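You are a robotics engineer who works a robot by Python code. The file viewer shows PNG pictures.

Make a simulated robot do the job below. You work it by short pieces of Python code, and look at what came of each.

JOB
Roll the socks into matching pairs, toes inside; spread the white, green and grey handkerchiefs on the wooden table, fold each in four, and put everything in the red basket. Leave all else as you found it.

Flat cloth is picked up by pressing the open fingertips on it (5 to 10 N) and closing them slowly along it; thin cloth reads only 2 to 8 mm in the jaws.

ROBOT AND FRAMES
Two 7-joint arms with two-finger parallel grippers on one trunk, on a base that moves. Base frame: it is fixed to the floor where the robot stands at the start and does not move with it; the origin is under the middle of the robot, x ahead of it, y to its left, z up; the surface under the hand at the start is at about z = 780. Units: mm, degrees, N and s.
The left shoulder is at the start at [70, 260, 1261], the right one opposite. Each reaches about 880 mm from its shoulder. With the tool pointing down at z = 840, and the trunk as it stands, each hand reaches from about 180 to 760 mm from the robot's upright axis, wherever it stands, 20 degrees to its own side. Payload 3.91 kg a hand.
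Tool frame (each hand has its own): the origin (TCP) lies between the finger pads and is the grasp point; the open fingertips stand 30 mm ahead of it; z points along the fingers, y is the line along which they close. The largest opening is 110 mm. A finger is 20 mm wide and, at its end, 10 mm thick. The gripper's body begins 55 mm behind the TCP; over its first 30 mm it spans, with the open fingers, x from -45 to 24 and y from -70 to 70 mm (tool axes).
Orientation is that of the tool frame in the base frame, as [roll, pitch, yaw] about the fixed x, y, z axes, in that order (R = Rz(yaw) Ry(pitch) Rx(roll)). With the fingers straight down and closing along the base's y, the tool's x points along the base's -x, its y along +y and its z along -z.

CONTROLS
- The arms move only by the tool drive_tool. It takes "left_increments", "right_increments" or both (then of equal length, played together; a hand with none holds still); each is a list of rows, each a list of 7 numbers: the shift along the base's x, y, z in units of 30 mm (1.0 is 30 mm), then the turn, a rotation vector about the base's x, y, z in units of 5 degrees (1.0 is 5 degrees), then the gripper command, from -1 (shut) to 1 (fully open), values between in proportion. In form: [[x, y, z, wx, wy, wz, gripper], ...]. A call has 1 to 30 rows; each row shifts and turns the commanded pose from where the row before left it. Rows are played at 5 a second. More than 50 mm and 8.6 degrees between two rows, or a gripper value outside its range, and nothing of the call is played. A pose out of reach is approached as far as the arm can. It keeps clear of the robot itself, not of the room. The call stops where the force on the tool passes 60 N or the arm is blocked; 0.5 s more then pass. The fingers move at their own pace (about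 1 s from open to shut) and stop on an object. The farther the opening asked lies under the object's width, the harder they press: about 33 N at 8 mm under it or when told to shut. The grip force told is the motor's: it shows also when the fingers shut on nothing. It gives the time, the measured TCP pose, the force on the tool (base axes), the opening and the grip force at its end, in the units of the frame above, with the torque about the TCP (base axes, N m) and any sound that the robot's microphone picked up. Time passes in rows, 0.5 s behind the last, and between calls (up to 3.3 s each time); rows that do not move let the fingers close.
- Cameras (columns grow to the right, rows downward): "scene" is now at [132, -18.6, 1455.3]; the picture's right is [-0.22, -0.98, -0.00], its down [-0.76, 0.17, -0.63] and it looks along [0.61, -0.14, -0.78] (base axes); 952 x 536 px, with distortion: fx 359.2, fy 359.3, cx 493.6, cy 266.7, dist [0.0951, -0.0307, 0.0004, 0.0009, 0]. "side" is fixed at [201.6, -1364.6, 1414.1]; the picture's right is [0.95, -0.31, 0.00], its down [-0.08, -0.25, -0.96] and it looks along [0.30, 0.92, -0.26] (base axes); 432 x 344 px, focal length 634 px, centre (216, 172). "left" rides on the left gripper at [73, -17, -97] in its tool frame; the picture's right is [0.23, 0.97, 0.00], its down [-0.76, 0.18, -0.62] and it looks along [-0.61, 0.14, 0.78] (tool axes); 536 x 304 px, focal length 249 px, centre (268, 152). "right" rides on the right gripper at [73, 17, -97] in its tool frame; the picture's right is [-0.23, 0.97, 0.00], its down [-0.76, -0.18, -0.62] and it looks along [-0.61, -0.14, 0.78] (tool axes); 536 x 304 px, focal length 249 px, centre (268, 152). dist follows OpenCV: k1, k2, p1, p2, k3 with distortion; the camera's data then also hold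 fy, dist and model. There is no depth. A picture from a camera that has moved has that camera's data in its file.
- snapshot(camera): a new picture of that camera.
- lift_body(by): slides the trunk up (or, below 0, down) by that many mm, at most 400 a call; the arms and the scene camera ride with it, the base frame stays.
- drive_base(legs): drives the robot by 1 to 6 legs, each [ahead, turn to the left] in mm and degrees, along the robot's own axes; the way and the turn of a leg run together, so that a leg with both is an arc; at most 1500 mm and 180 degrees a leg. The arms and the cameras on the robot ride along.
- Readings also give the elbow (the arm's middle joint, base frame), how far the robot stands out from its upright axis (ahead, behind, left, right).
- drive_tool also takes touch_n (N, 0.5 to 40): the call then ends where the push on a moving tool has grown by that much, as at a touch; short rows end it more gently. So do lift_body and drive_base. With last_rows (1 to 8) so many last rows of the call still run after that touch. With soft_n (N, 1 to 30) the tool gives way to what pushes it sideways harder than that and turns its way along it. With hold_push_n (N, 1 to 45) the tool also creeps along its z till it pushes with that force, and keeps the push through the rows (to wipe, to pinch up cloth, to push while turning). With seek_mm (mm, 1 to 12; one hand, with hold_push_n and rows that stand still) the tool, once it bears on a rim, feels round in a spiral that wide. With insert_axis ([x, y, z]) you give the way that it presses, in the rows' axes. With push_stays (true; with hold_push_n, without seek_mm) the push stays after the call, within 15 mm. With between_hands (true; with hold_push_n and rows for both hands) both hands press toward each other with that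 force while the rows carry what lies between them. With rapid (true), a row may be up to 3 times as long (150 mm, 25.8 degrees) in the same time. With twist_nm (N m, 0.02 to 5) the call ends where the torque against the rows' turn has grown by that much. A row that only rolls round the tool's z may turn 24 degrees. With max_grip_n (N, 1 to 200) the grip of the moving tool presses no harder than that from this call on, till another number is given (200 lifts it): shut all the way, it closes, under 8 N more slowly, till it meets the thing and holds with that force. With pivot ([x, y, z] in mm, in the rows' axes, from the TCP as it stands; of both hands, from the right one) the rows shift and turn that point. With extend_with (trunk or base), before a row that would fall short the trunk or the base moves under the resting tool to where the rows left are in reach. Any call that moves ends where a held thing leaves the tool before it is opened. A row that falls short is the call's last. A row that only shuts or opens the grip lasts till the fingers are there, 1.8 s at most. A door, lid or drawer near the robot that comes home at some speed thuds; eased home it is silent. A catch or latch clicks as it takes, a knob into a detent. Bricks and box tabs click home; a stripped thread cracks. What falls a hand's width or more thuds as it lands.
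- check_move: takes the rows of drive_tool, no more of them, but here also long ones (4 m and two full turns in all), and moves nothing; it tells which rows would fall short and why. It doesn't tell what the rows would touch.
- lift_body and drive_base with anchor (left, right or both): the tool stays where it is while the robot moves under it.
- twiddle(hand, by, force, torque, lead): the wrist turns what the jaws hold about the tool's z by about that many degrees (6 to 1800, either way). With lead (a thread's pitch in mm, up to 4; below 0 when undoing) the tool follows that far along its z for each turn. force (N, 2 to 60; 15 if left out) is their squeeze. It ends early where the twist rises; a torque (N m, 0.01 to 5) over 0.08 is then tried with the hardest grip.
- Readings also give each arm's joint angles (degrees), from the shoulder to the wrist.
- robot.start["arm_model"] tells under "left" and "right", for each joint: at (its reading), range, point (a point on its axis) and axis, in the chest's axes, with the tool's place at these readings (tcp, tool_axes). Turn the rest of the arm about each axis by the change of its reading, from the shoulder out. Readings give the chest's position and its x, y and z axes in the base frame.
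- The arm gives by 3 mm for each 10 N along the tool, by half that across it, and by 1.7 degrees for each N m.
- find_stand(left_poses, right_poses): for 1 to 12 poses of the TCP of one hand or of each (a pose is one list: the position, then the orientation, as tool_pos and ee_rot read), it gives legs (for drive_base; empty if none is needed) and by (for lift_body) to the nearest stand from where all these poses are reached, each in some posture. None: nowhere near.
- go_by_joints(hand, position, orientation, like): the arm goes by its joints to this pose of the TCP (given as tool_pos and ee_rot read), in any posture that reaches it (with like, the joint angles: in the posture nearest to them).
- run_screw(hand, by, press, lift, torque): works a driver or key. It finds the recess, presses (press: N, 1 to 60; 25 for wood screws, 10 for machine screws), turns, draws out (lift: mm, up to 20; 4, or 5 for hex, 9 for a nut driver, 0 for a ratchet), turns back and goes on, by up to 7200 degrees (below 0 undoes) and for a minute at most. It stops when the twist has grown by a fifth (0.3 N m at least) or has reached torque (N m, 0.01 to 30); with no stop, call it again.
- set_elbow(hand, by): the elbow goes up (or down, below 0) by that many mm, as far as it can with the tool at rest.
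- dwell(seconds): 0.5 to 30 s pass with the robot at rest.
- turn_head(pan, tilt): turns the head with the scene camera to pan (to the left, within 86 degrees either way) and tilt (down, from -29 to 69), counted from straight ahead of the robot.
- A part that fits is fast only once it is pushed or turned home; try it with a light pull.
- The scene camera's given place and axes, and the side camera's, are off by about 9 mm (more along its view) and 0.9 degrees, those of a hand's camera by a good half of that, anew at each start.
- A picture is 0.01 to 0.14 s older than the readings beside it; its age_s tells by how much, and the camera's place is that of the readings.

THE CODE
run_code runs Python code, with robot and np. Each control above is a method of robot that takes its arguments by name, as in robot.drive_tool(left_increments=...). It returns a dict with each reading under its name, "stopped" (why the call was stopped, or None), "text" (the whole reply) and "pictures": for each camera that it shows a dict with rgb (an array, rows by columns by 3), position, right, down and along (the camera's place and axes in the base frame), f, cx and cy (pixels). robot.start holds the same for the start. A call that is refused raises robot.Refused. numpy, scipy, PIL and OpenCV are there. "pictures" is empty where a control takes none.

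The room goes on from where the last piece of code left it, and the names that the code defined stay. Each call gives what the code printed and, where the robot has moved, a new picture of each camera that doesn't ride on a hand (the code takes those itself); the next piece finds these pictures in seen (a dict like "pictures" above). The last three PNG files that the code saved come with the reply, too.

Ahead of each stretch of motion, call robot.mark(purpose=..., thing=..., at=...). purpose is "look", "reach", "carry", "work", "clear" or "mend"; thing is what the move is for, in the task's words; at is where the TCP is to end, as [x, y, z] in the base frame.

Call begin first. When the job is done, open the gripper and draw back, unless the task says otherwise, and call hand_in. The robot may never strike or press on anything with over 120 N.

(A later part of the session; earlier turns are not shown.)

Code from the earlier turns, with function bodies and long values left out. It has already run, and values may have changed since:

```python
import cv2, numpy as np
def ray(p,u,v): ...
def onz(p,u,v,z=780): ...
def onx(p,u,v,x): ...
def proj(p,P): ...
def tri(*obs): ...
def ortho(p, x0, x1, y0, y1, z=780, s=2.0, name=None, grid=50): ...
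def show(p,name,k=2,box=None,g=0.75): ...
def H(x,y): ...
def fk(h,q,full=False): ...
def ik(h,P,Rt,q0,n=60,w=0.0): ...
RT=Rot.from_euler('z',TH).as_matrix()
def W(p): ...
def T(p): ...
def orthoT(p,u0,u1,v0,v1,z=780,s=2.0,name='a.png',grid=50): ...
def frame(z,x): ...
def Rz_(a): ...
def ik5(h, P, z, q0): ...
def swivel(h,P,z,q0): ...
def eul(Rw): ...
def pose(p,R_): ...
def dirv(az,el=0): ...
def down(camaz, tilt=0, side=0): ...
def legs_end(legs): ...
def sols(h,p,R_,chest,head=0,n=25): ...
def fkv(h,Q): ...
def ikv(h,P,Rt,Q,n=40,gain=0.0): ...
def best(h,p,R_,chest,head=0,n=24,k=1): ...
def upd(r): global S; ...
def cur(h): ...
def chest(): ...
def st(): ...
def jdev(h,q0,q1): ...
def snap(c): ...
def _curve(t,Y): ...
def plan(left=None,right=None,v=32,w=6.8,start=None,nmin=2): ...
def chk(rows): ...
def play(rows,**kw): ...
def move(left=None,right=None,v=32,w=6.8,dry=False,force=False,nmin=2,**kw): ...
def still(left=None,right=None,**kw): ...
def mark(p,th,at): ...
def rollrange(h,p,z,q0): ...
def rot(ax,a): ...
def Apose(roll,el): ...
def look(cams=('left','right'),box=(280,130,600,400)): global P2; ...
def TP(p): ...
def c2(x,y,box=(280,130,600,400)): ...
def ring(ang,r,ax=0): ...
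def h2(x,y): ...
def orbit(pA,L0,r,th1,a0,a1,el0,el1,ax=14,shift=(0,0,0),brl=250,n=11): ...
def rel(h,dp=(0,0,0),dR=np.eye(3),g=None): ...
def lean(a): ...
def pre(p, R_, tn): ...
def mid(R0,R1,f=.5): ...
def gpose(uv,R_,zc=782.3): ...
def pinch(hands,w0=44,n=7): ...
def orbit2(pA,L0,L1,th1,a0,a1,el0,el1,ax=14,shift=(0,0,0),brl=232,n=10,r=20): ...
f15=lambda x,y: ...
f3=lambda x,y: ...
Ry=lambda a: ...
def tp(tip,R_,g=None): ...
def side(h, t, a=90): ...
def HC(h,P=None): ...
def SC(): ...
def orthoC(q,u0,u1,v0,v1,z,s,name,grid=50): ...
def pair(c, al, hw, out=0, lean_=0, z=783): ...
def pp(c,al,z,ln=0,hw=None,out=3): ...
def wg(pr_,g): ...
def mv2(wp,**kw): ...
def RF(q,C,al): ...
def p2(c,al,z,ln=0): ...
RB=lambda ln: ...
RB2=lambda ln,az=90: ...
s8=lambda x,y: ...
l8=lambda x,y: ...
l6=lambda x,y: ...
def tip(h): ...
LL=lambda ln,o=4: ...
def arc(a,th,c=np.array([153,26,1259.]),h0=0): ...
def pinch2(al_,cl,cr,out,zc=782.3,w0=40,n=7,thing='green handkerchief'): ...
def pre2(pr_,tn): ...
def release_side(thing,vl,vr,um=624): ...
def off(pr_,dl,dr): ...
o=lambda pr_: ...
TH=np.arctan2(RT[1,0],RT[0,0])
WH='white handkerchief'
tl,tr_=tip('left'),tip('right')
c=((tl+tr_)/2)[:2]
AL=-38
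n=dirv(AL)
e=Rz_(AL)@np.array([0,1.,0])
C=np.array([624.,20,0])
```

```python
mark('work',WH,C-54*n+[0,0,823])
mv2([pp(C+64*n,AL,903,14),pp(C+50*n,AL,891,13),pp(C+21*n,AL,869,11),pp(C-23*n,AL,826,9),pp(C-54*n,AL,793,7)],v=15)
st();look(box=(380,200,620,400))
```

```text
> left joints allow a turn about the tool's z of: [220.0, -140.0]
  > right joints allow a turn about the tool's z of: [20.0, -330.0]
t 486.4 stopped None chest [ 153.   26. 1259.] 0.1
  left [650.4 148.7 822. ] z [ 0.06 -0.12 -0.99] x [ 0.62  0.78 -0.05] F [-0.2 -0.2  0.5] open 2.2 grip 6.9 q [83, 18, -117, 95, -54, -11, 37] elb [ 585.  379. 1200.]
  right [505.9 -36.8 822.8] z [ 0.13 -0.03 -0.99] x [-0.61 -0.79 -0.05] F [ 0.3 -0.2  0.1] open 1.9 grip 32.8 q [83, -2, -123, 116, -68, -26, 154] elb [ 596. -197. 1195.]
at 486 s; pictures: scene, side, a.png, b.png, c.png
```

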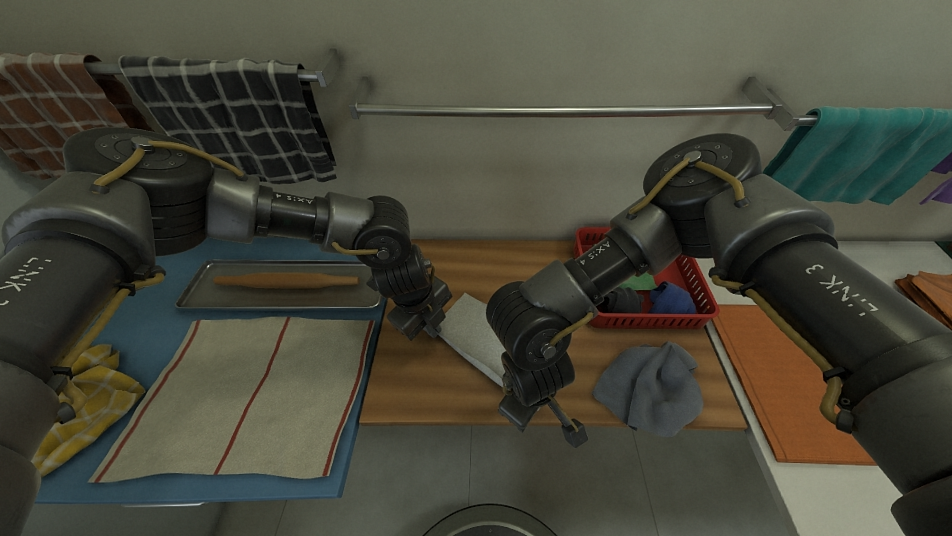

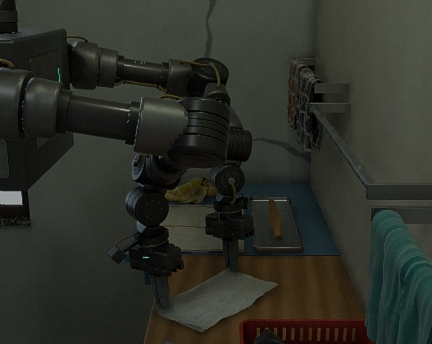

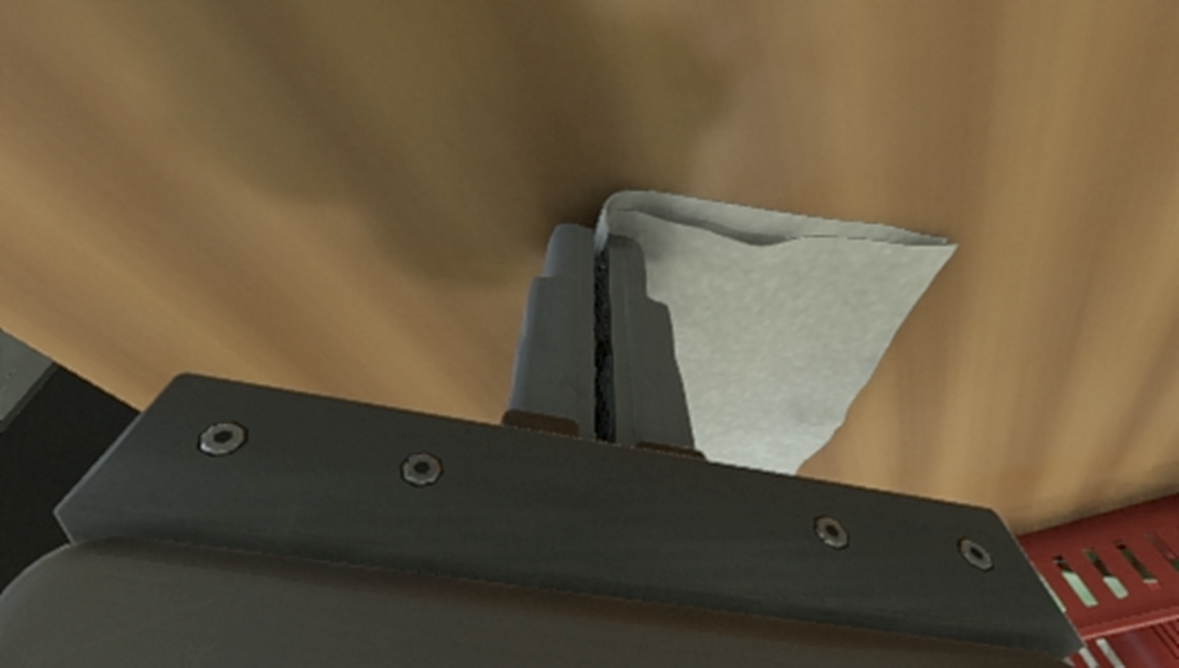

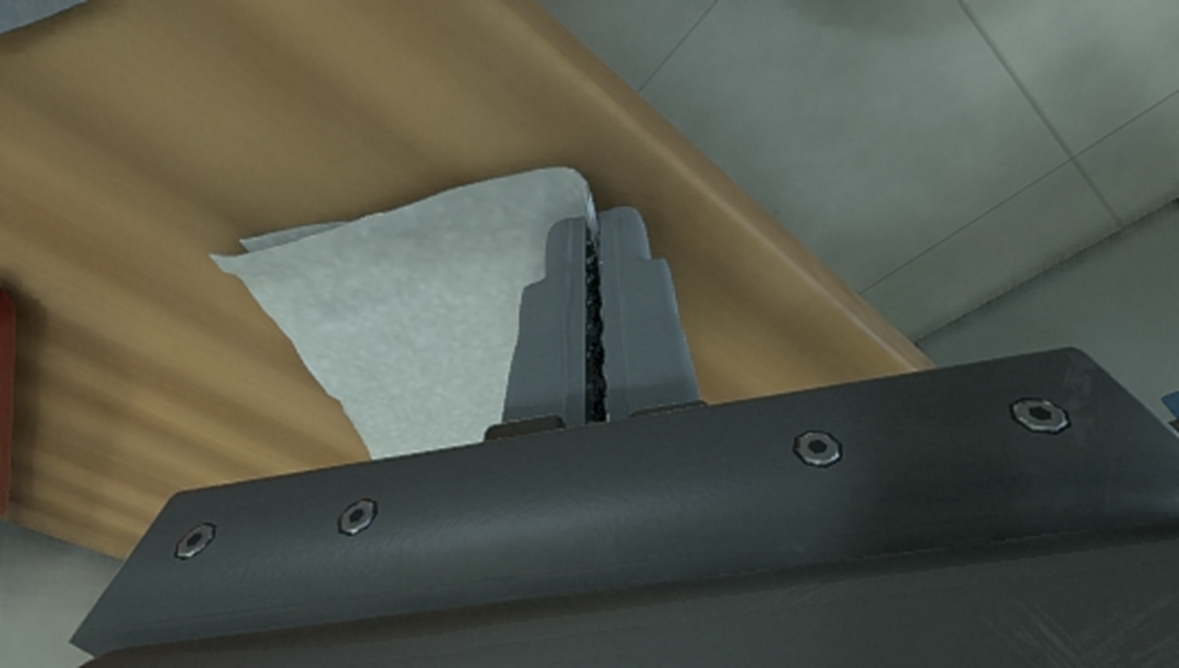

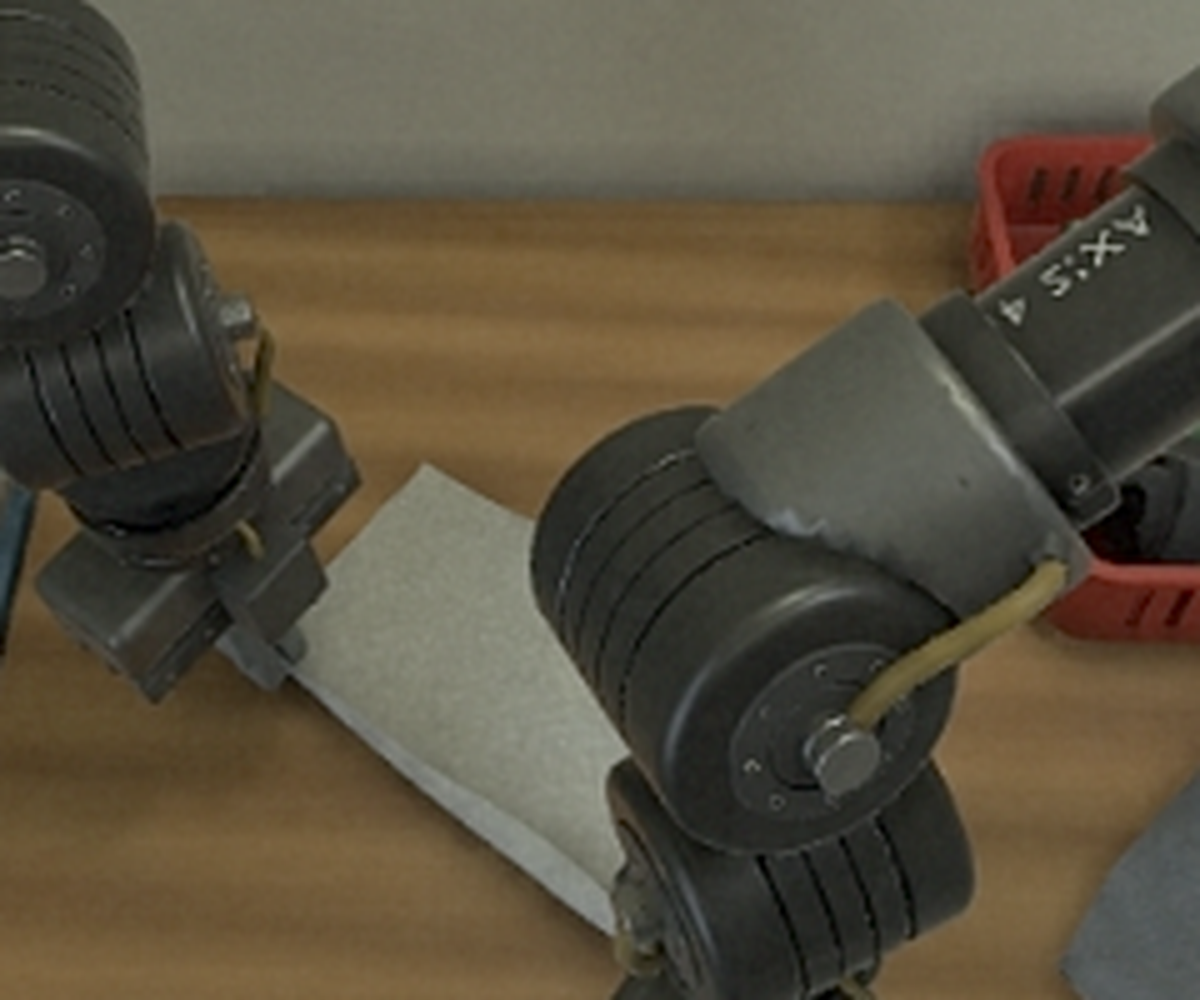

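```python
mark('clear',WH,C-80*n+[0,0,842])
mv2([wg(pp(C-58*n,AL,793,7),12),wg(pp(C-66*n,AL,795,6),28),wg(pp(C-80*n,AL,812,3),34)],v=8)
mark('reach',WH,C-56*n+[0,0,888])
mv2([wg(pp(C-70*n,AL+8,845,1,110,4),38),wg(pp(C-30*n,AL+48,865,0,85,9),40),wg(pp(C,AL+90,858,0,56,12),40)],v=26,w=7.5)
st();look(box=(380,200,620,400))
orthoC(RF(HC('left'),C,AL),-100,100,-160,160,786,3.2,'a.png',25);orthoC(RF(HC('right'),C,AL),-100,100,-160,160,786,3.2,'b.png',25);orthoC(RF(SC(),C,AL),-100,100,-160,160,786,3.2,'c.png',25)
```

```text
> left joints allow a turn about the tool's z of: [220.0, -140.0]
  > right joints allow a turn about the tool's z of: [10.0, -330.0]
  > left joints allow a turn about the tool's z of: [330.0, -20.0]
  > right joints allow a turn about the tool's z of: [160.0, -210.0]
t 491.2 stopped None chest [ 153.   26. 1258.] 0.1
  left [574.7  58.5 887.1] z [ 0.16 -0.13 -0.98] x [-0.77  0.61 -0.2 ] F [-0.1  0.1  0.3] open 41.2 grip 0.1 q [83, 8, -106, 112, -72, -23, 154] elb [ 598.  309. 1206.]
  right [672.7 -17.9 887.6] z [-0.16  0.13 -0.98] x [ 0.77 -0.6  -0.21] F [-0.4  0.1  0.1] open 40.9 grip 0.1 q [94, 3, -125, 81, -50, 20, 29] elb [ 602. -230. 1271.]
at 491 s; pictures: scene, side, a.png, b.png, c.png
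```

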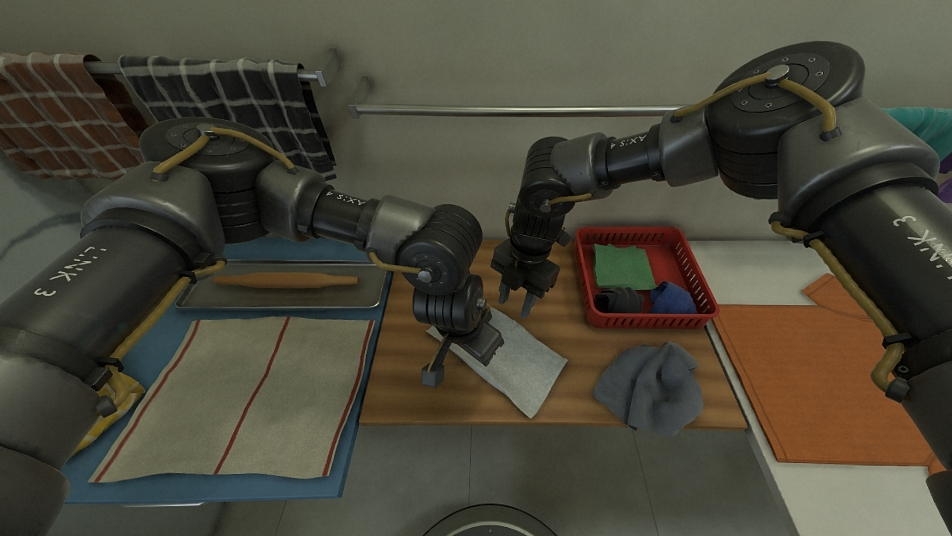

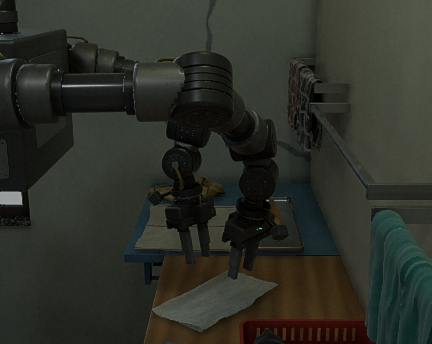

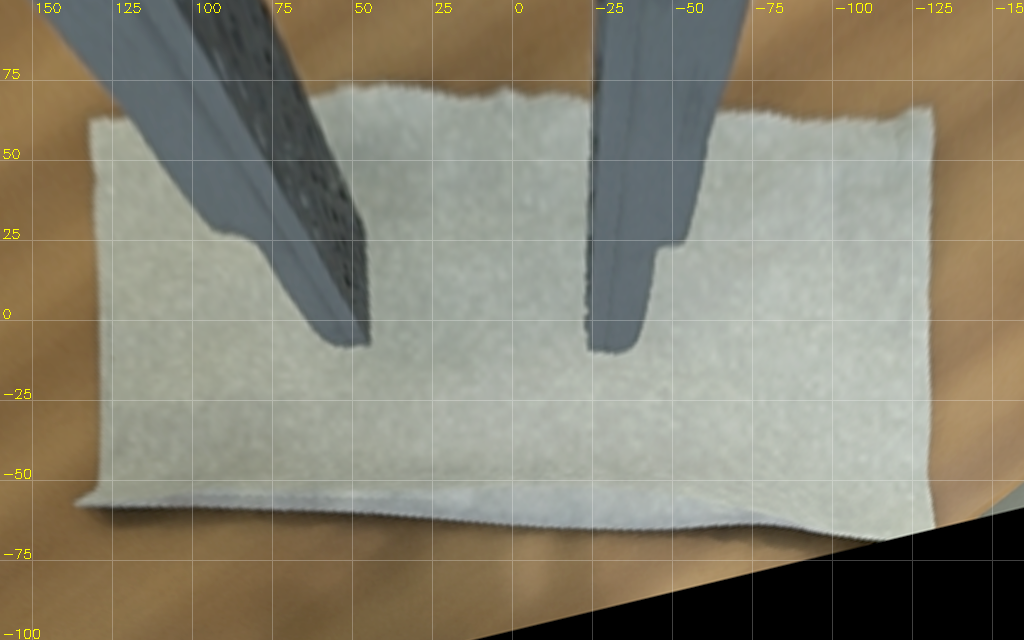

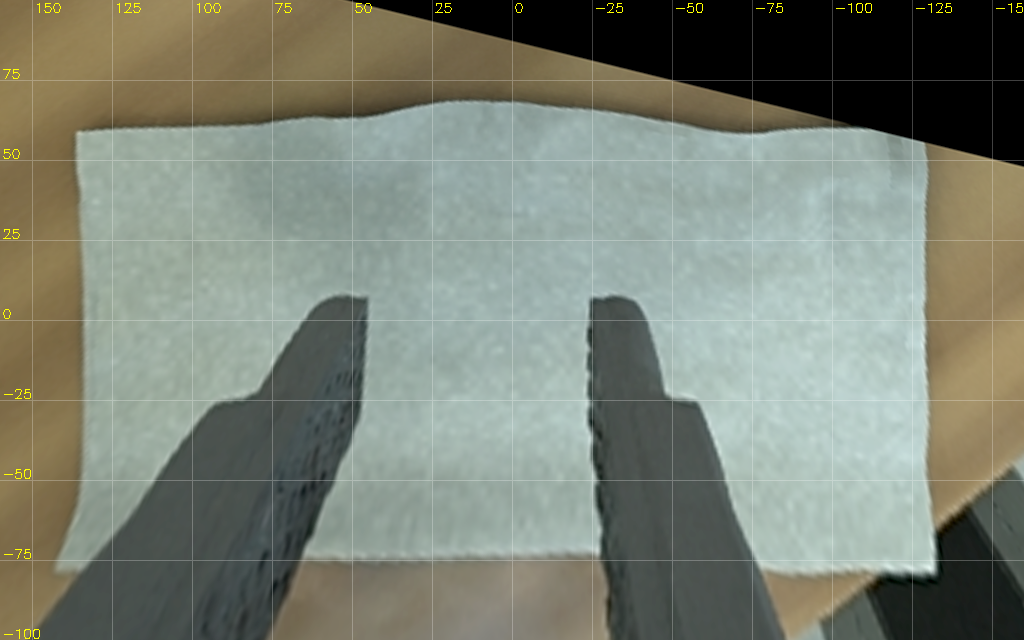

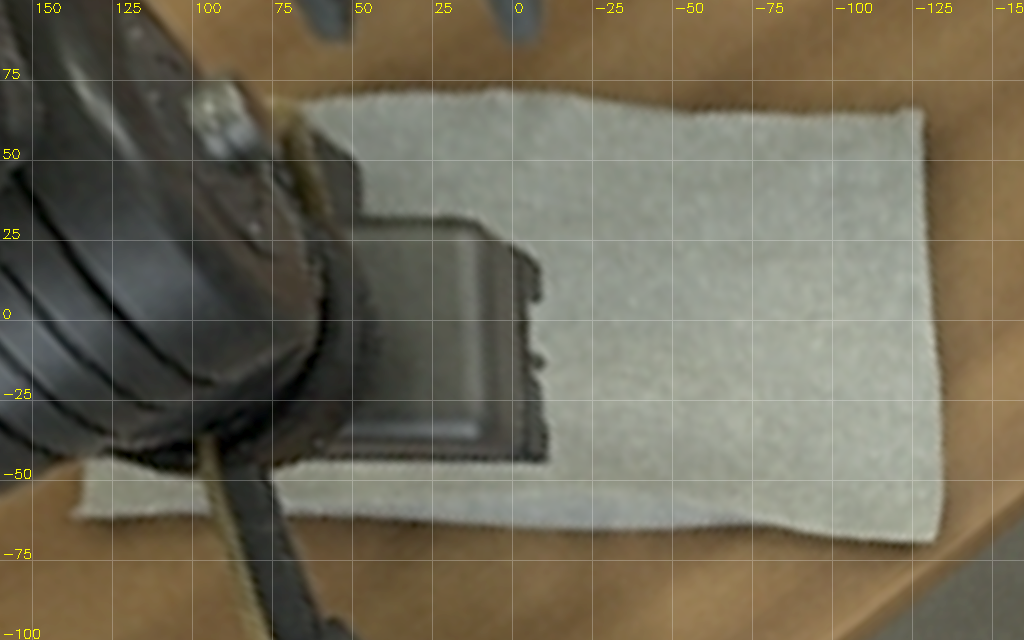

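```python
cl=(C-47*n+8*e)[:2];cr=(C+48*n+5*e)[:2]
pinch2(AL+90,cl,cr,10,785,40,8,thing=WH)
tl,tr_=tip('left'),tip('right');cm=((tl+tr_)/2)[:2];print(tl,tr_,np.linalg.norm(tl-tr_)/2,np.degrees(np.arctan2(*(tl-tr_)[[1,0]]))-90)
look(box=(400,260,600,430))
```

```text
> left joints allow a turn about the tool's z of: [330.0, -30.0]
  > right joints allow a turn about the tool's z of: [170.0, -210.0]
  > left joints allow a turn about the tool's z of: [330.0, -40.0]
  > right joints allow a turn about the tool's z of: [170.0, -210.0]
t 500.4 stopped None chest [ 151.   26. 1260.] 0.1
  left [588.4  57.1 813.1] z [ 0.14 -0.11 -0.98] x [-0.78  0.61 -0.17] F [-0.1  0.6  7.8] open 2.2 grip 7.1 q [75, 7, -109, 99, -65, -26, 141] elb [ 585.  305. 1152.]
  right [668.6  -8.1 812.3] z [-0.13  0.11 -0.98] x [ 0.78 -0.61 -0.17] F [0.8 0.3 8. ] open 2.5 grip 4.5 q [85, 0, -126, 72, -49, 15, 25] elb [ 598. -205. 1209.]
[592.48816235  53.90472476 783.55581241] [664.56383749  -4.77763786 782.75617239] 46.4735463824444 50.848308796136166
at 500 s; pictures: scene, side, a.png, b.png, c.png
```

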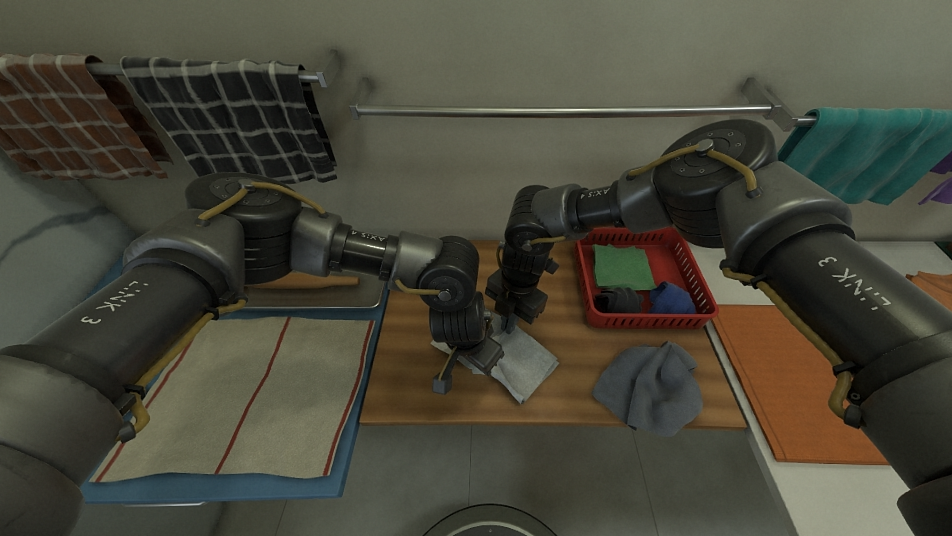

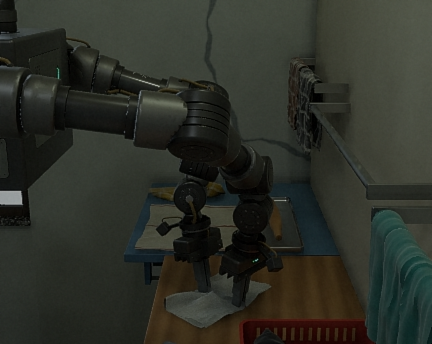

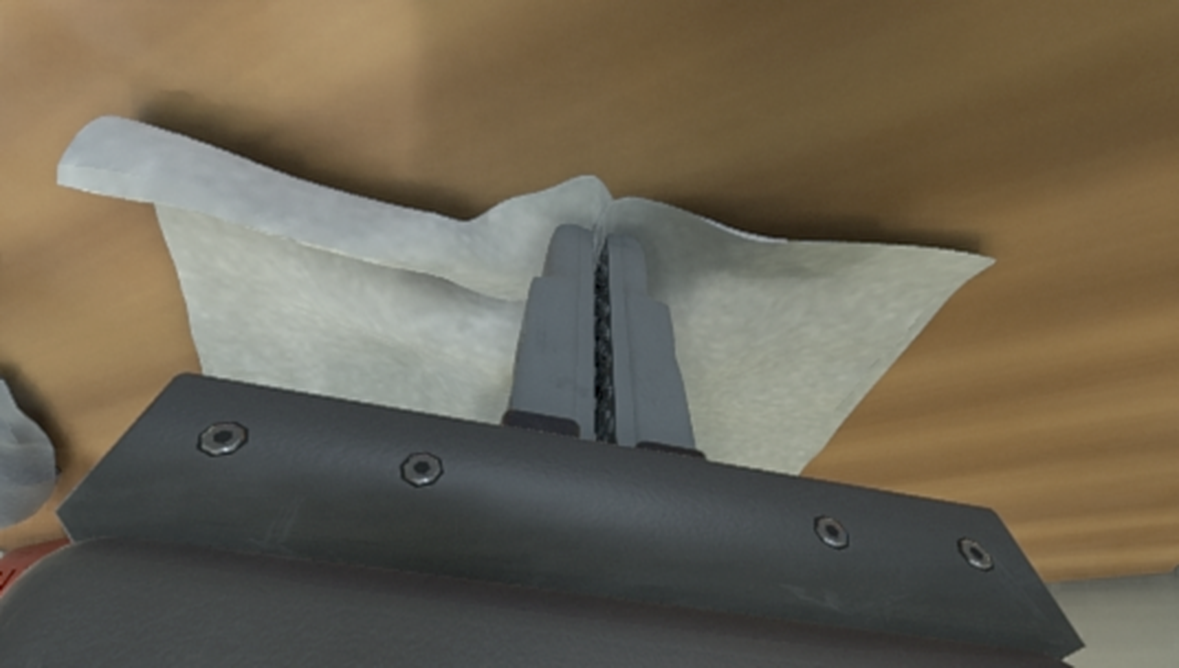

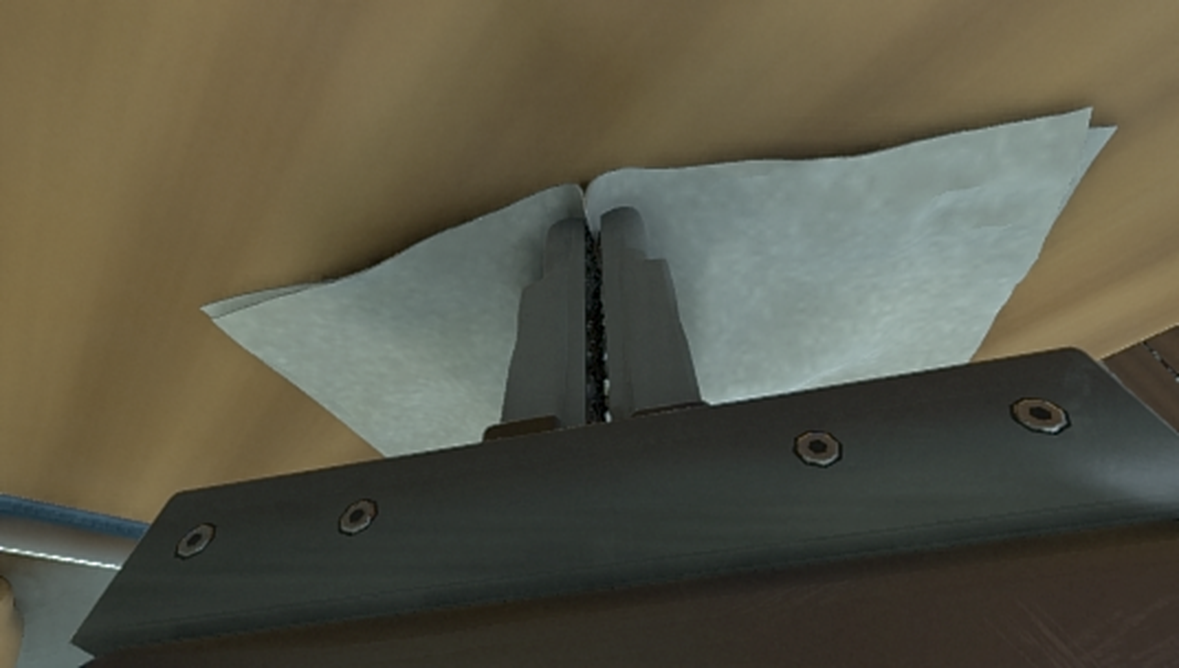

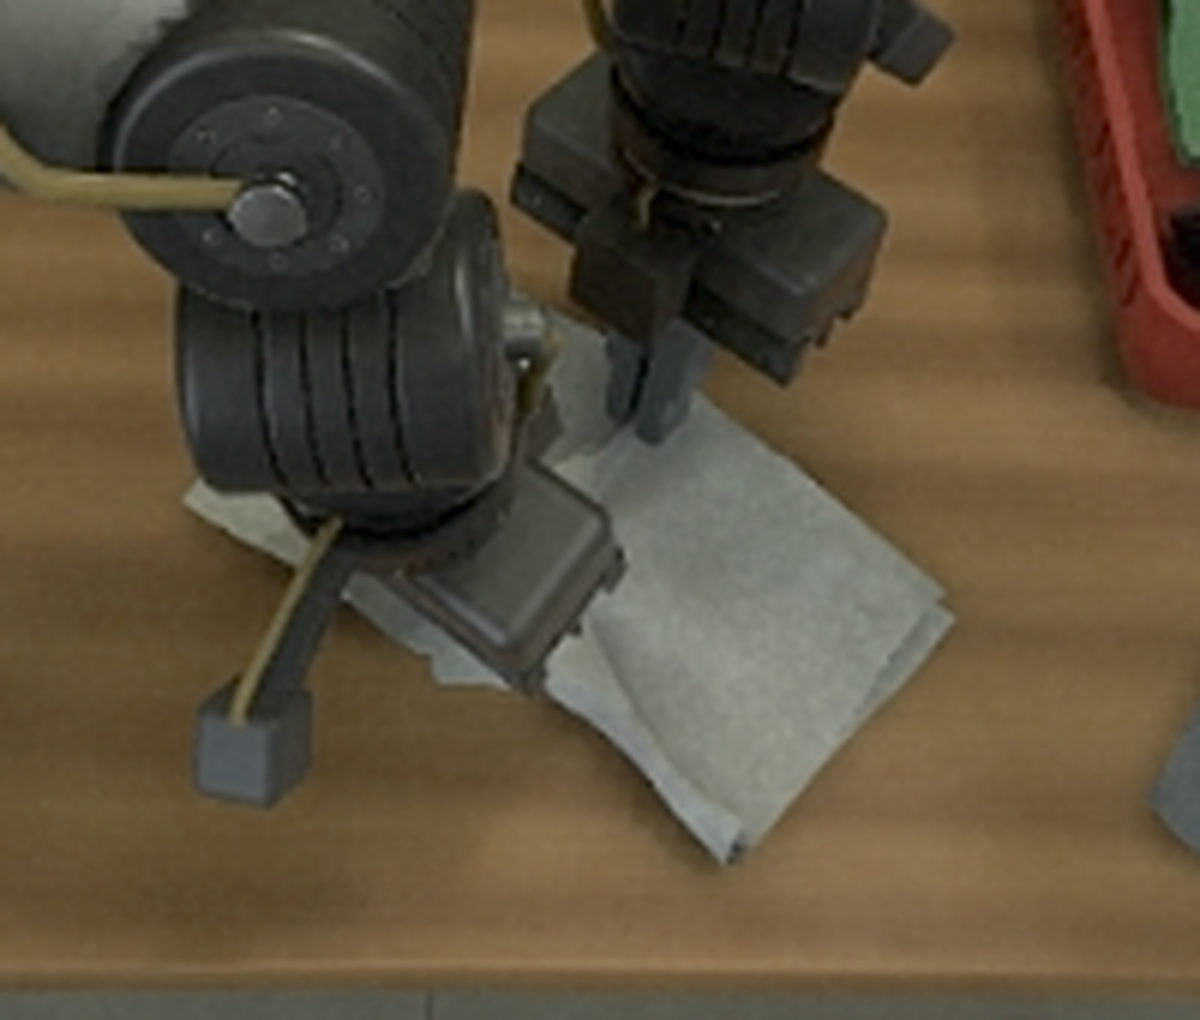

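```python
hw2=46.5
mark('work',WH,(680,8,985))
mv2([p2(cm,AL+89,820),p2(cm+[8,-2],AL+88,890,2),p2((680,8),36,955,9)],v=24)
st();look(box=(400,220,600,400))
```

```text
> left joints allow a turn about the tool's z of: [320.0, -40.0]
  > right joints allow a turn about the tool's z of: [140.0, -230.0]
t 502.7 stopped None chest [ 153.   26. 1260.] 0.1
  left [646.4  47.6 980.7] z [ 0.23 -0.05 -0.97] x [-0.56  0.81 -0.17] F [-0.1 -0.   0.1] open 2.2 grip 6.0 q [100, 4, -108, 104, -70, -8, 135] elb [ 597.  281. 1316.]
  right [705.9 -36.4 980.5] z [ 0.02  0.23 -0.97] x [ 0.6  -0.78 -0.17] F [-0.4 -0.3 -0.2] open 2.2 grip 4.3 q [101, 14, -114, 91, -55, 12, 43] elb [ 593. -296. 1319.]
at 503 s; pictures: scene, side, a.png, b.png, c.png
```

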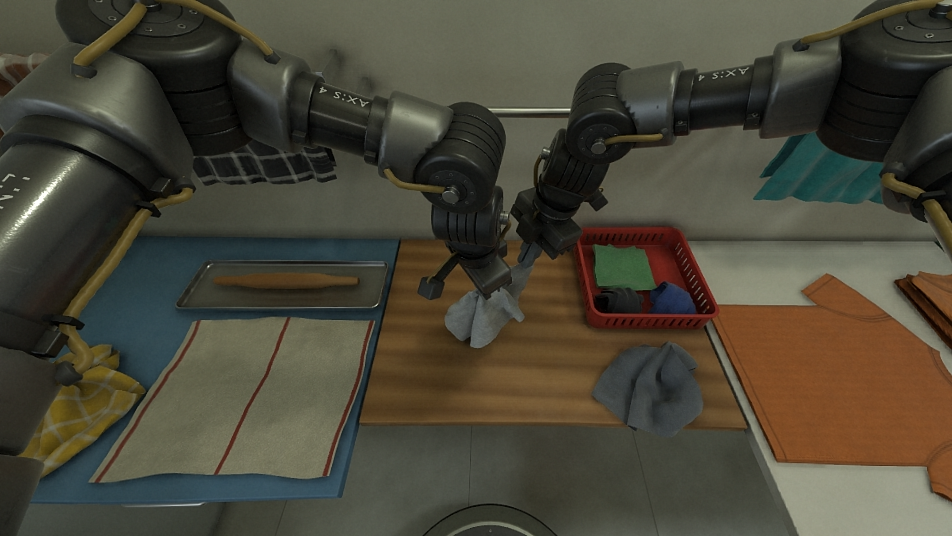

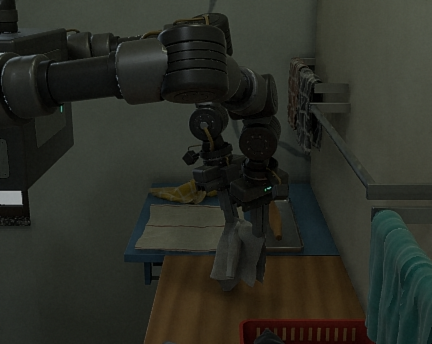

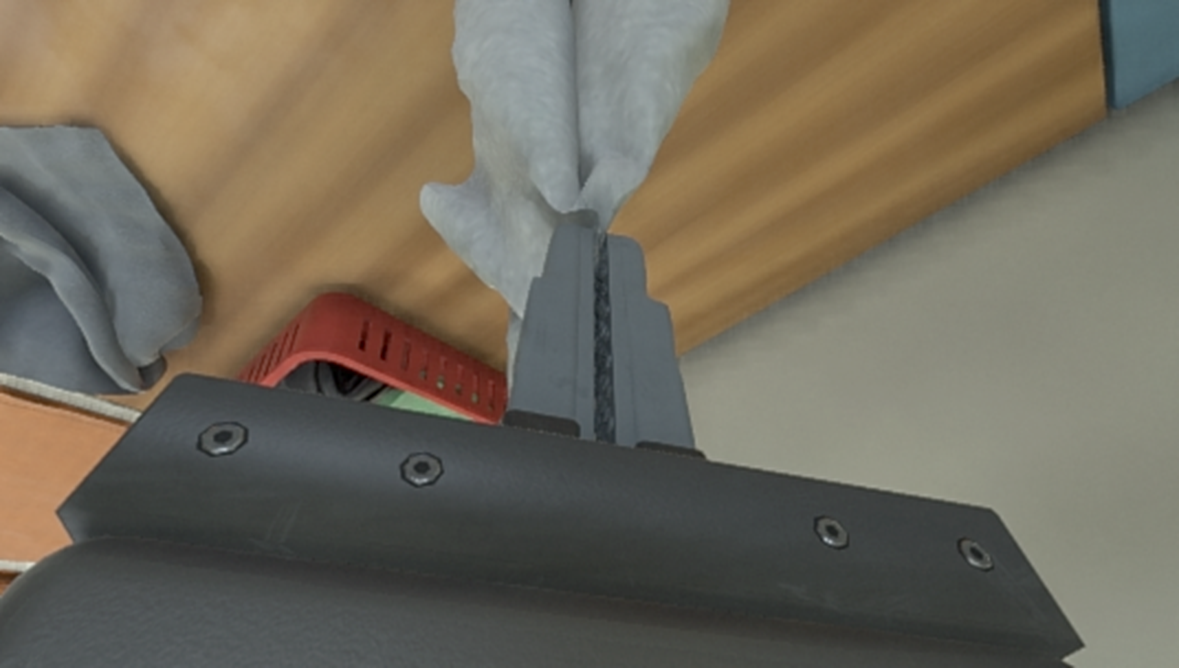

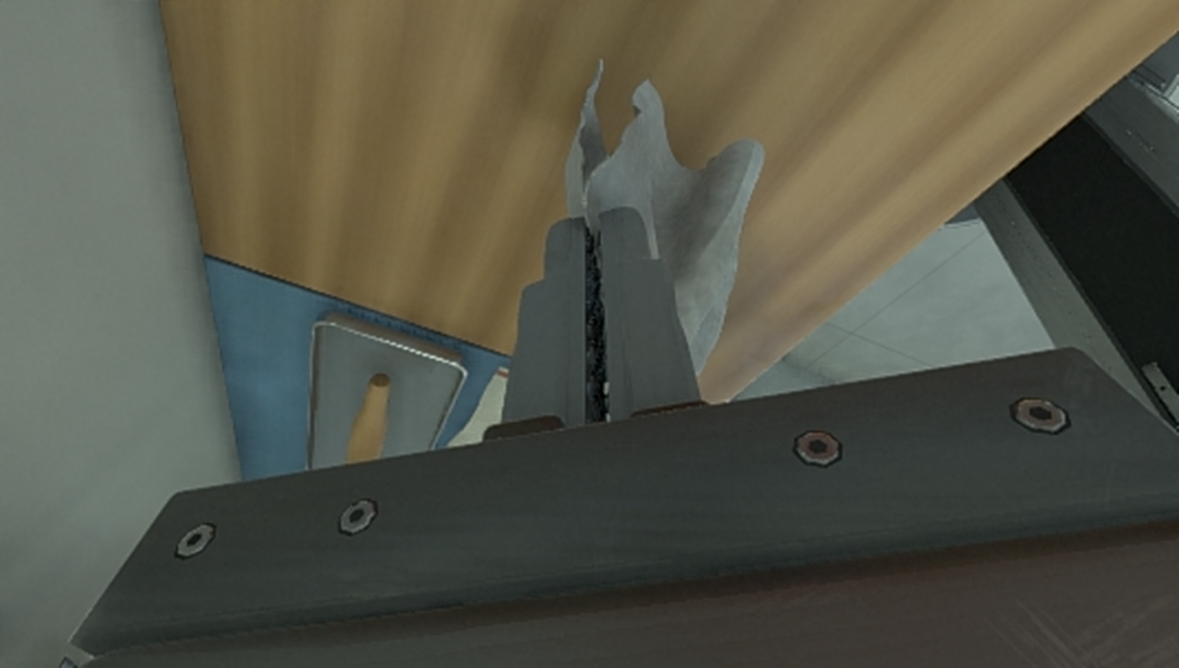

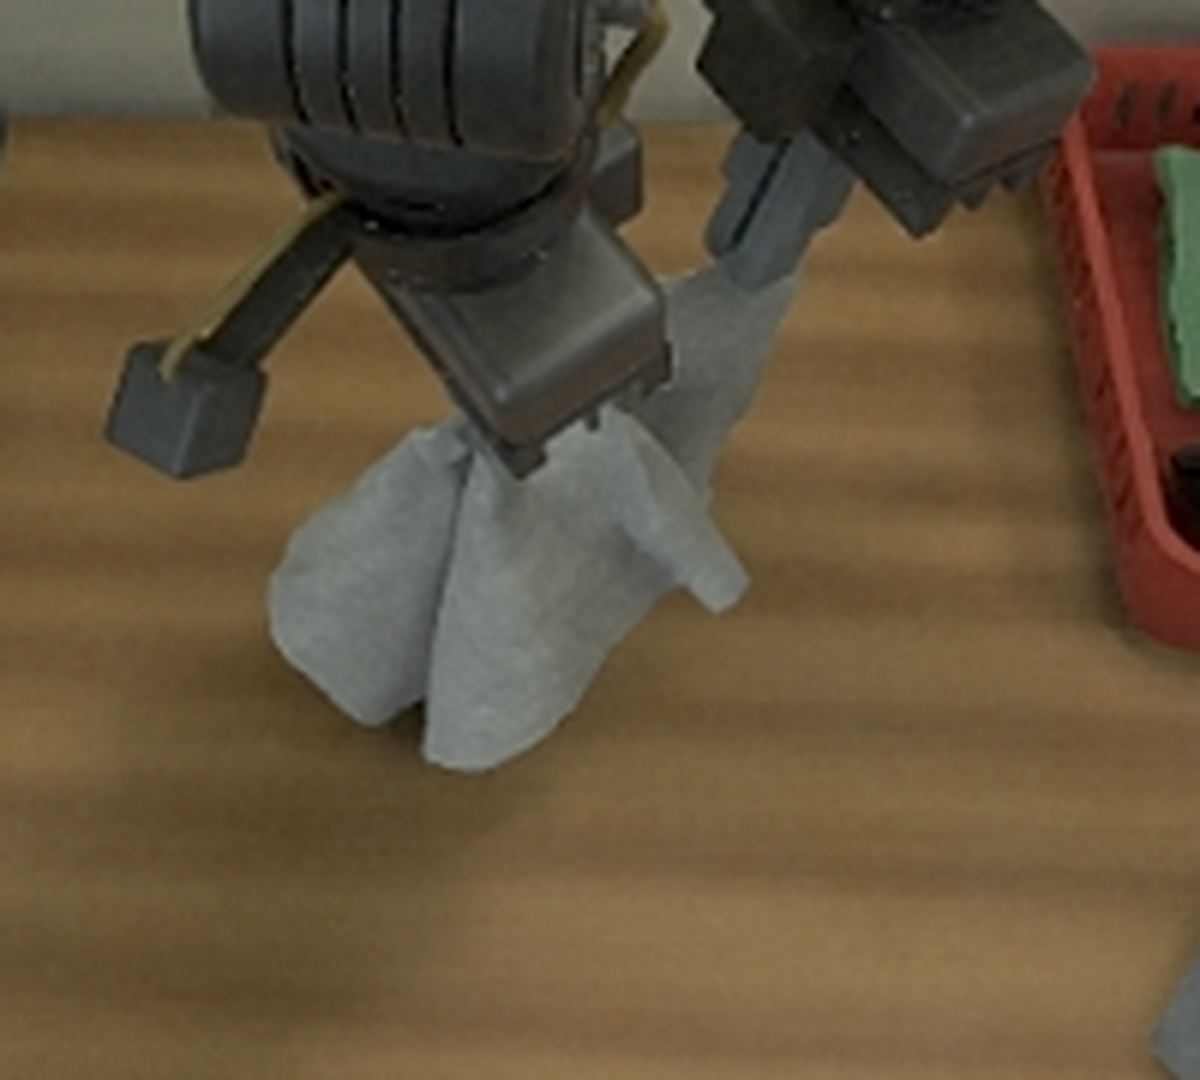

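```python
mark('mend',WH,(640,90,1085))
a=pair((645,32),0,46.5,12,6,1055)
rows,_=mv2([p2((662,20),18,1010,8),a],v=26,dry=True)
mv2([p2((662,20),18,1010,8),a],v=26)
pR,RR=cur('right')
RG=down(-100,70)
still(right=[14,24])
move(right=[(pR+[0,-22,12],RR,30),tp((642,-75,1020),mid(RR,RG,.45),36),tp((632,-75,925),RG,38)],v=26,w=7.5)
st();look(('right','side'),box=(400,180,620,400))
```

```text
rows 6 every row is in reach
  > left joints allow a turn about the tool's z of: [270.0, -80.0]
  > right joints allow a turn about the tool's z of: [80.0, -280.0]
  > right joints allow a turn about the tool's z of: [80.0, -280.0]
  > right joints allow a turn about the tool's z of: [120.0, -240.0]
t 508.0 stopped None chest [ 153.   26. 1259.] 0.1
  left [ 641.6   84.1 1083.6] z [ 0.1  -0.21 -0.97] x [ 0.02  0.98 -0.21] F [-0.1  0.1  0.2] open 2.2 grip 5.8 q [110, 17, -102, 111, -66, 9, 95] elb [ 572.  369. 1381.]
  right [ 626.6 -102.8  935.9] z [ 0.17  0.92 -0.34] x [-0.06 -0.34 -0.94] F [-0.5 -1.2 -0.5] open 37.2 grip 0.0 q [63, 53, -99, 109, -6, 15, 56] elb [ 448. -516. 1138.]
at 508 s; pictures: scene, side, a.png, b.png, c.png
```

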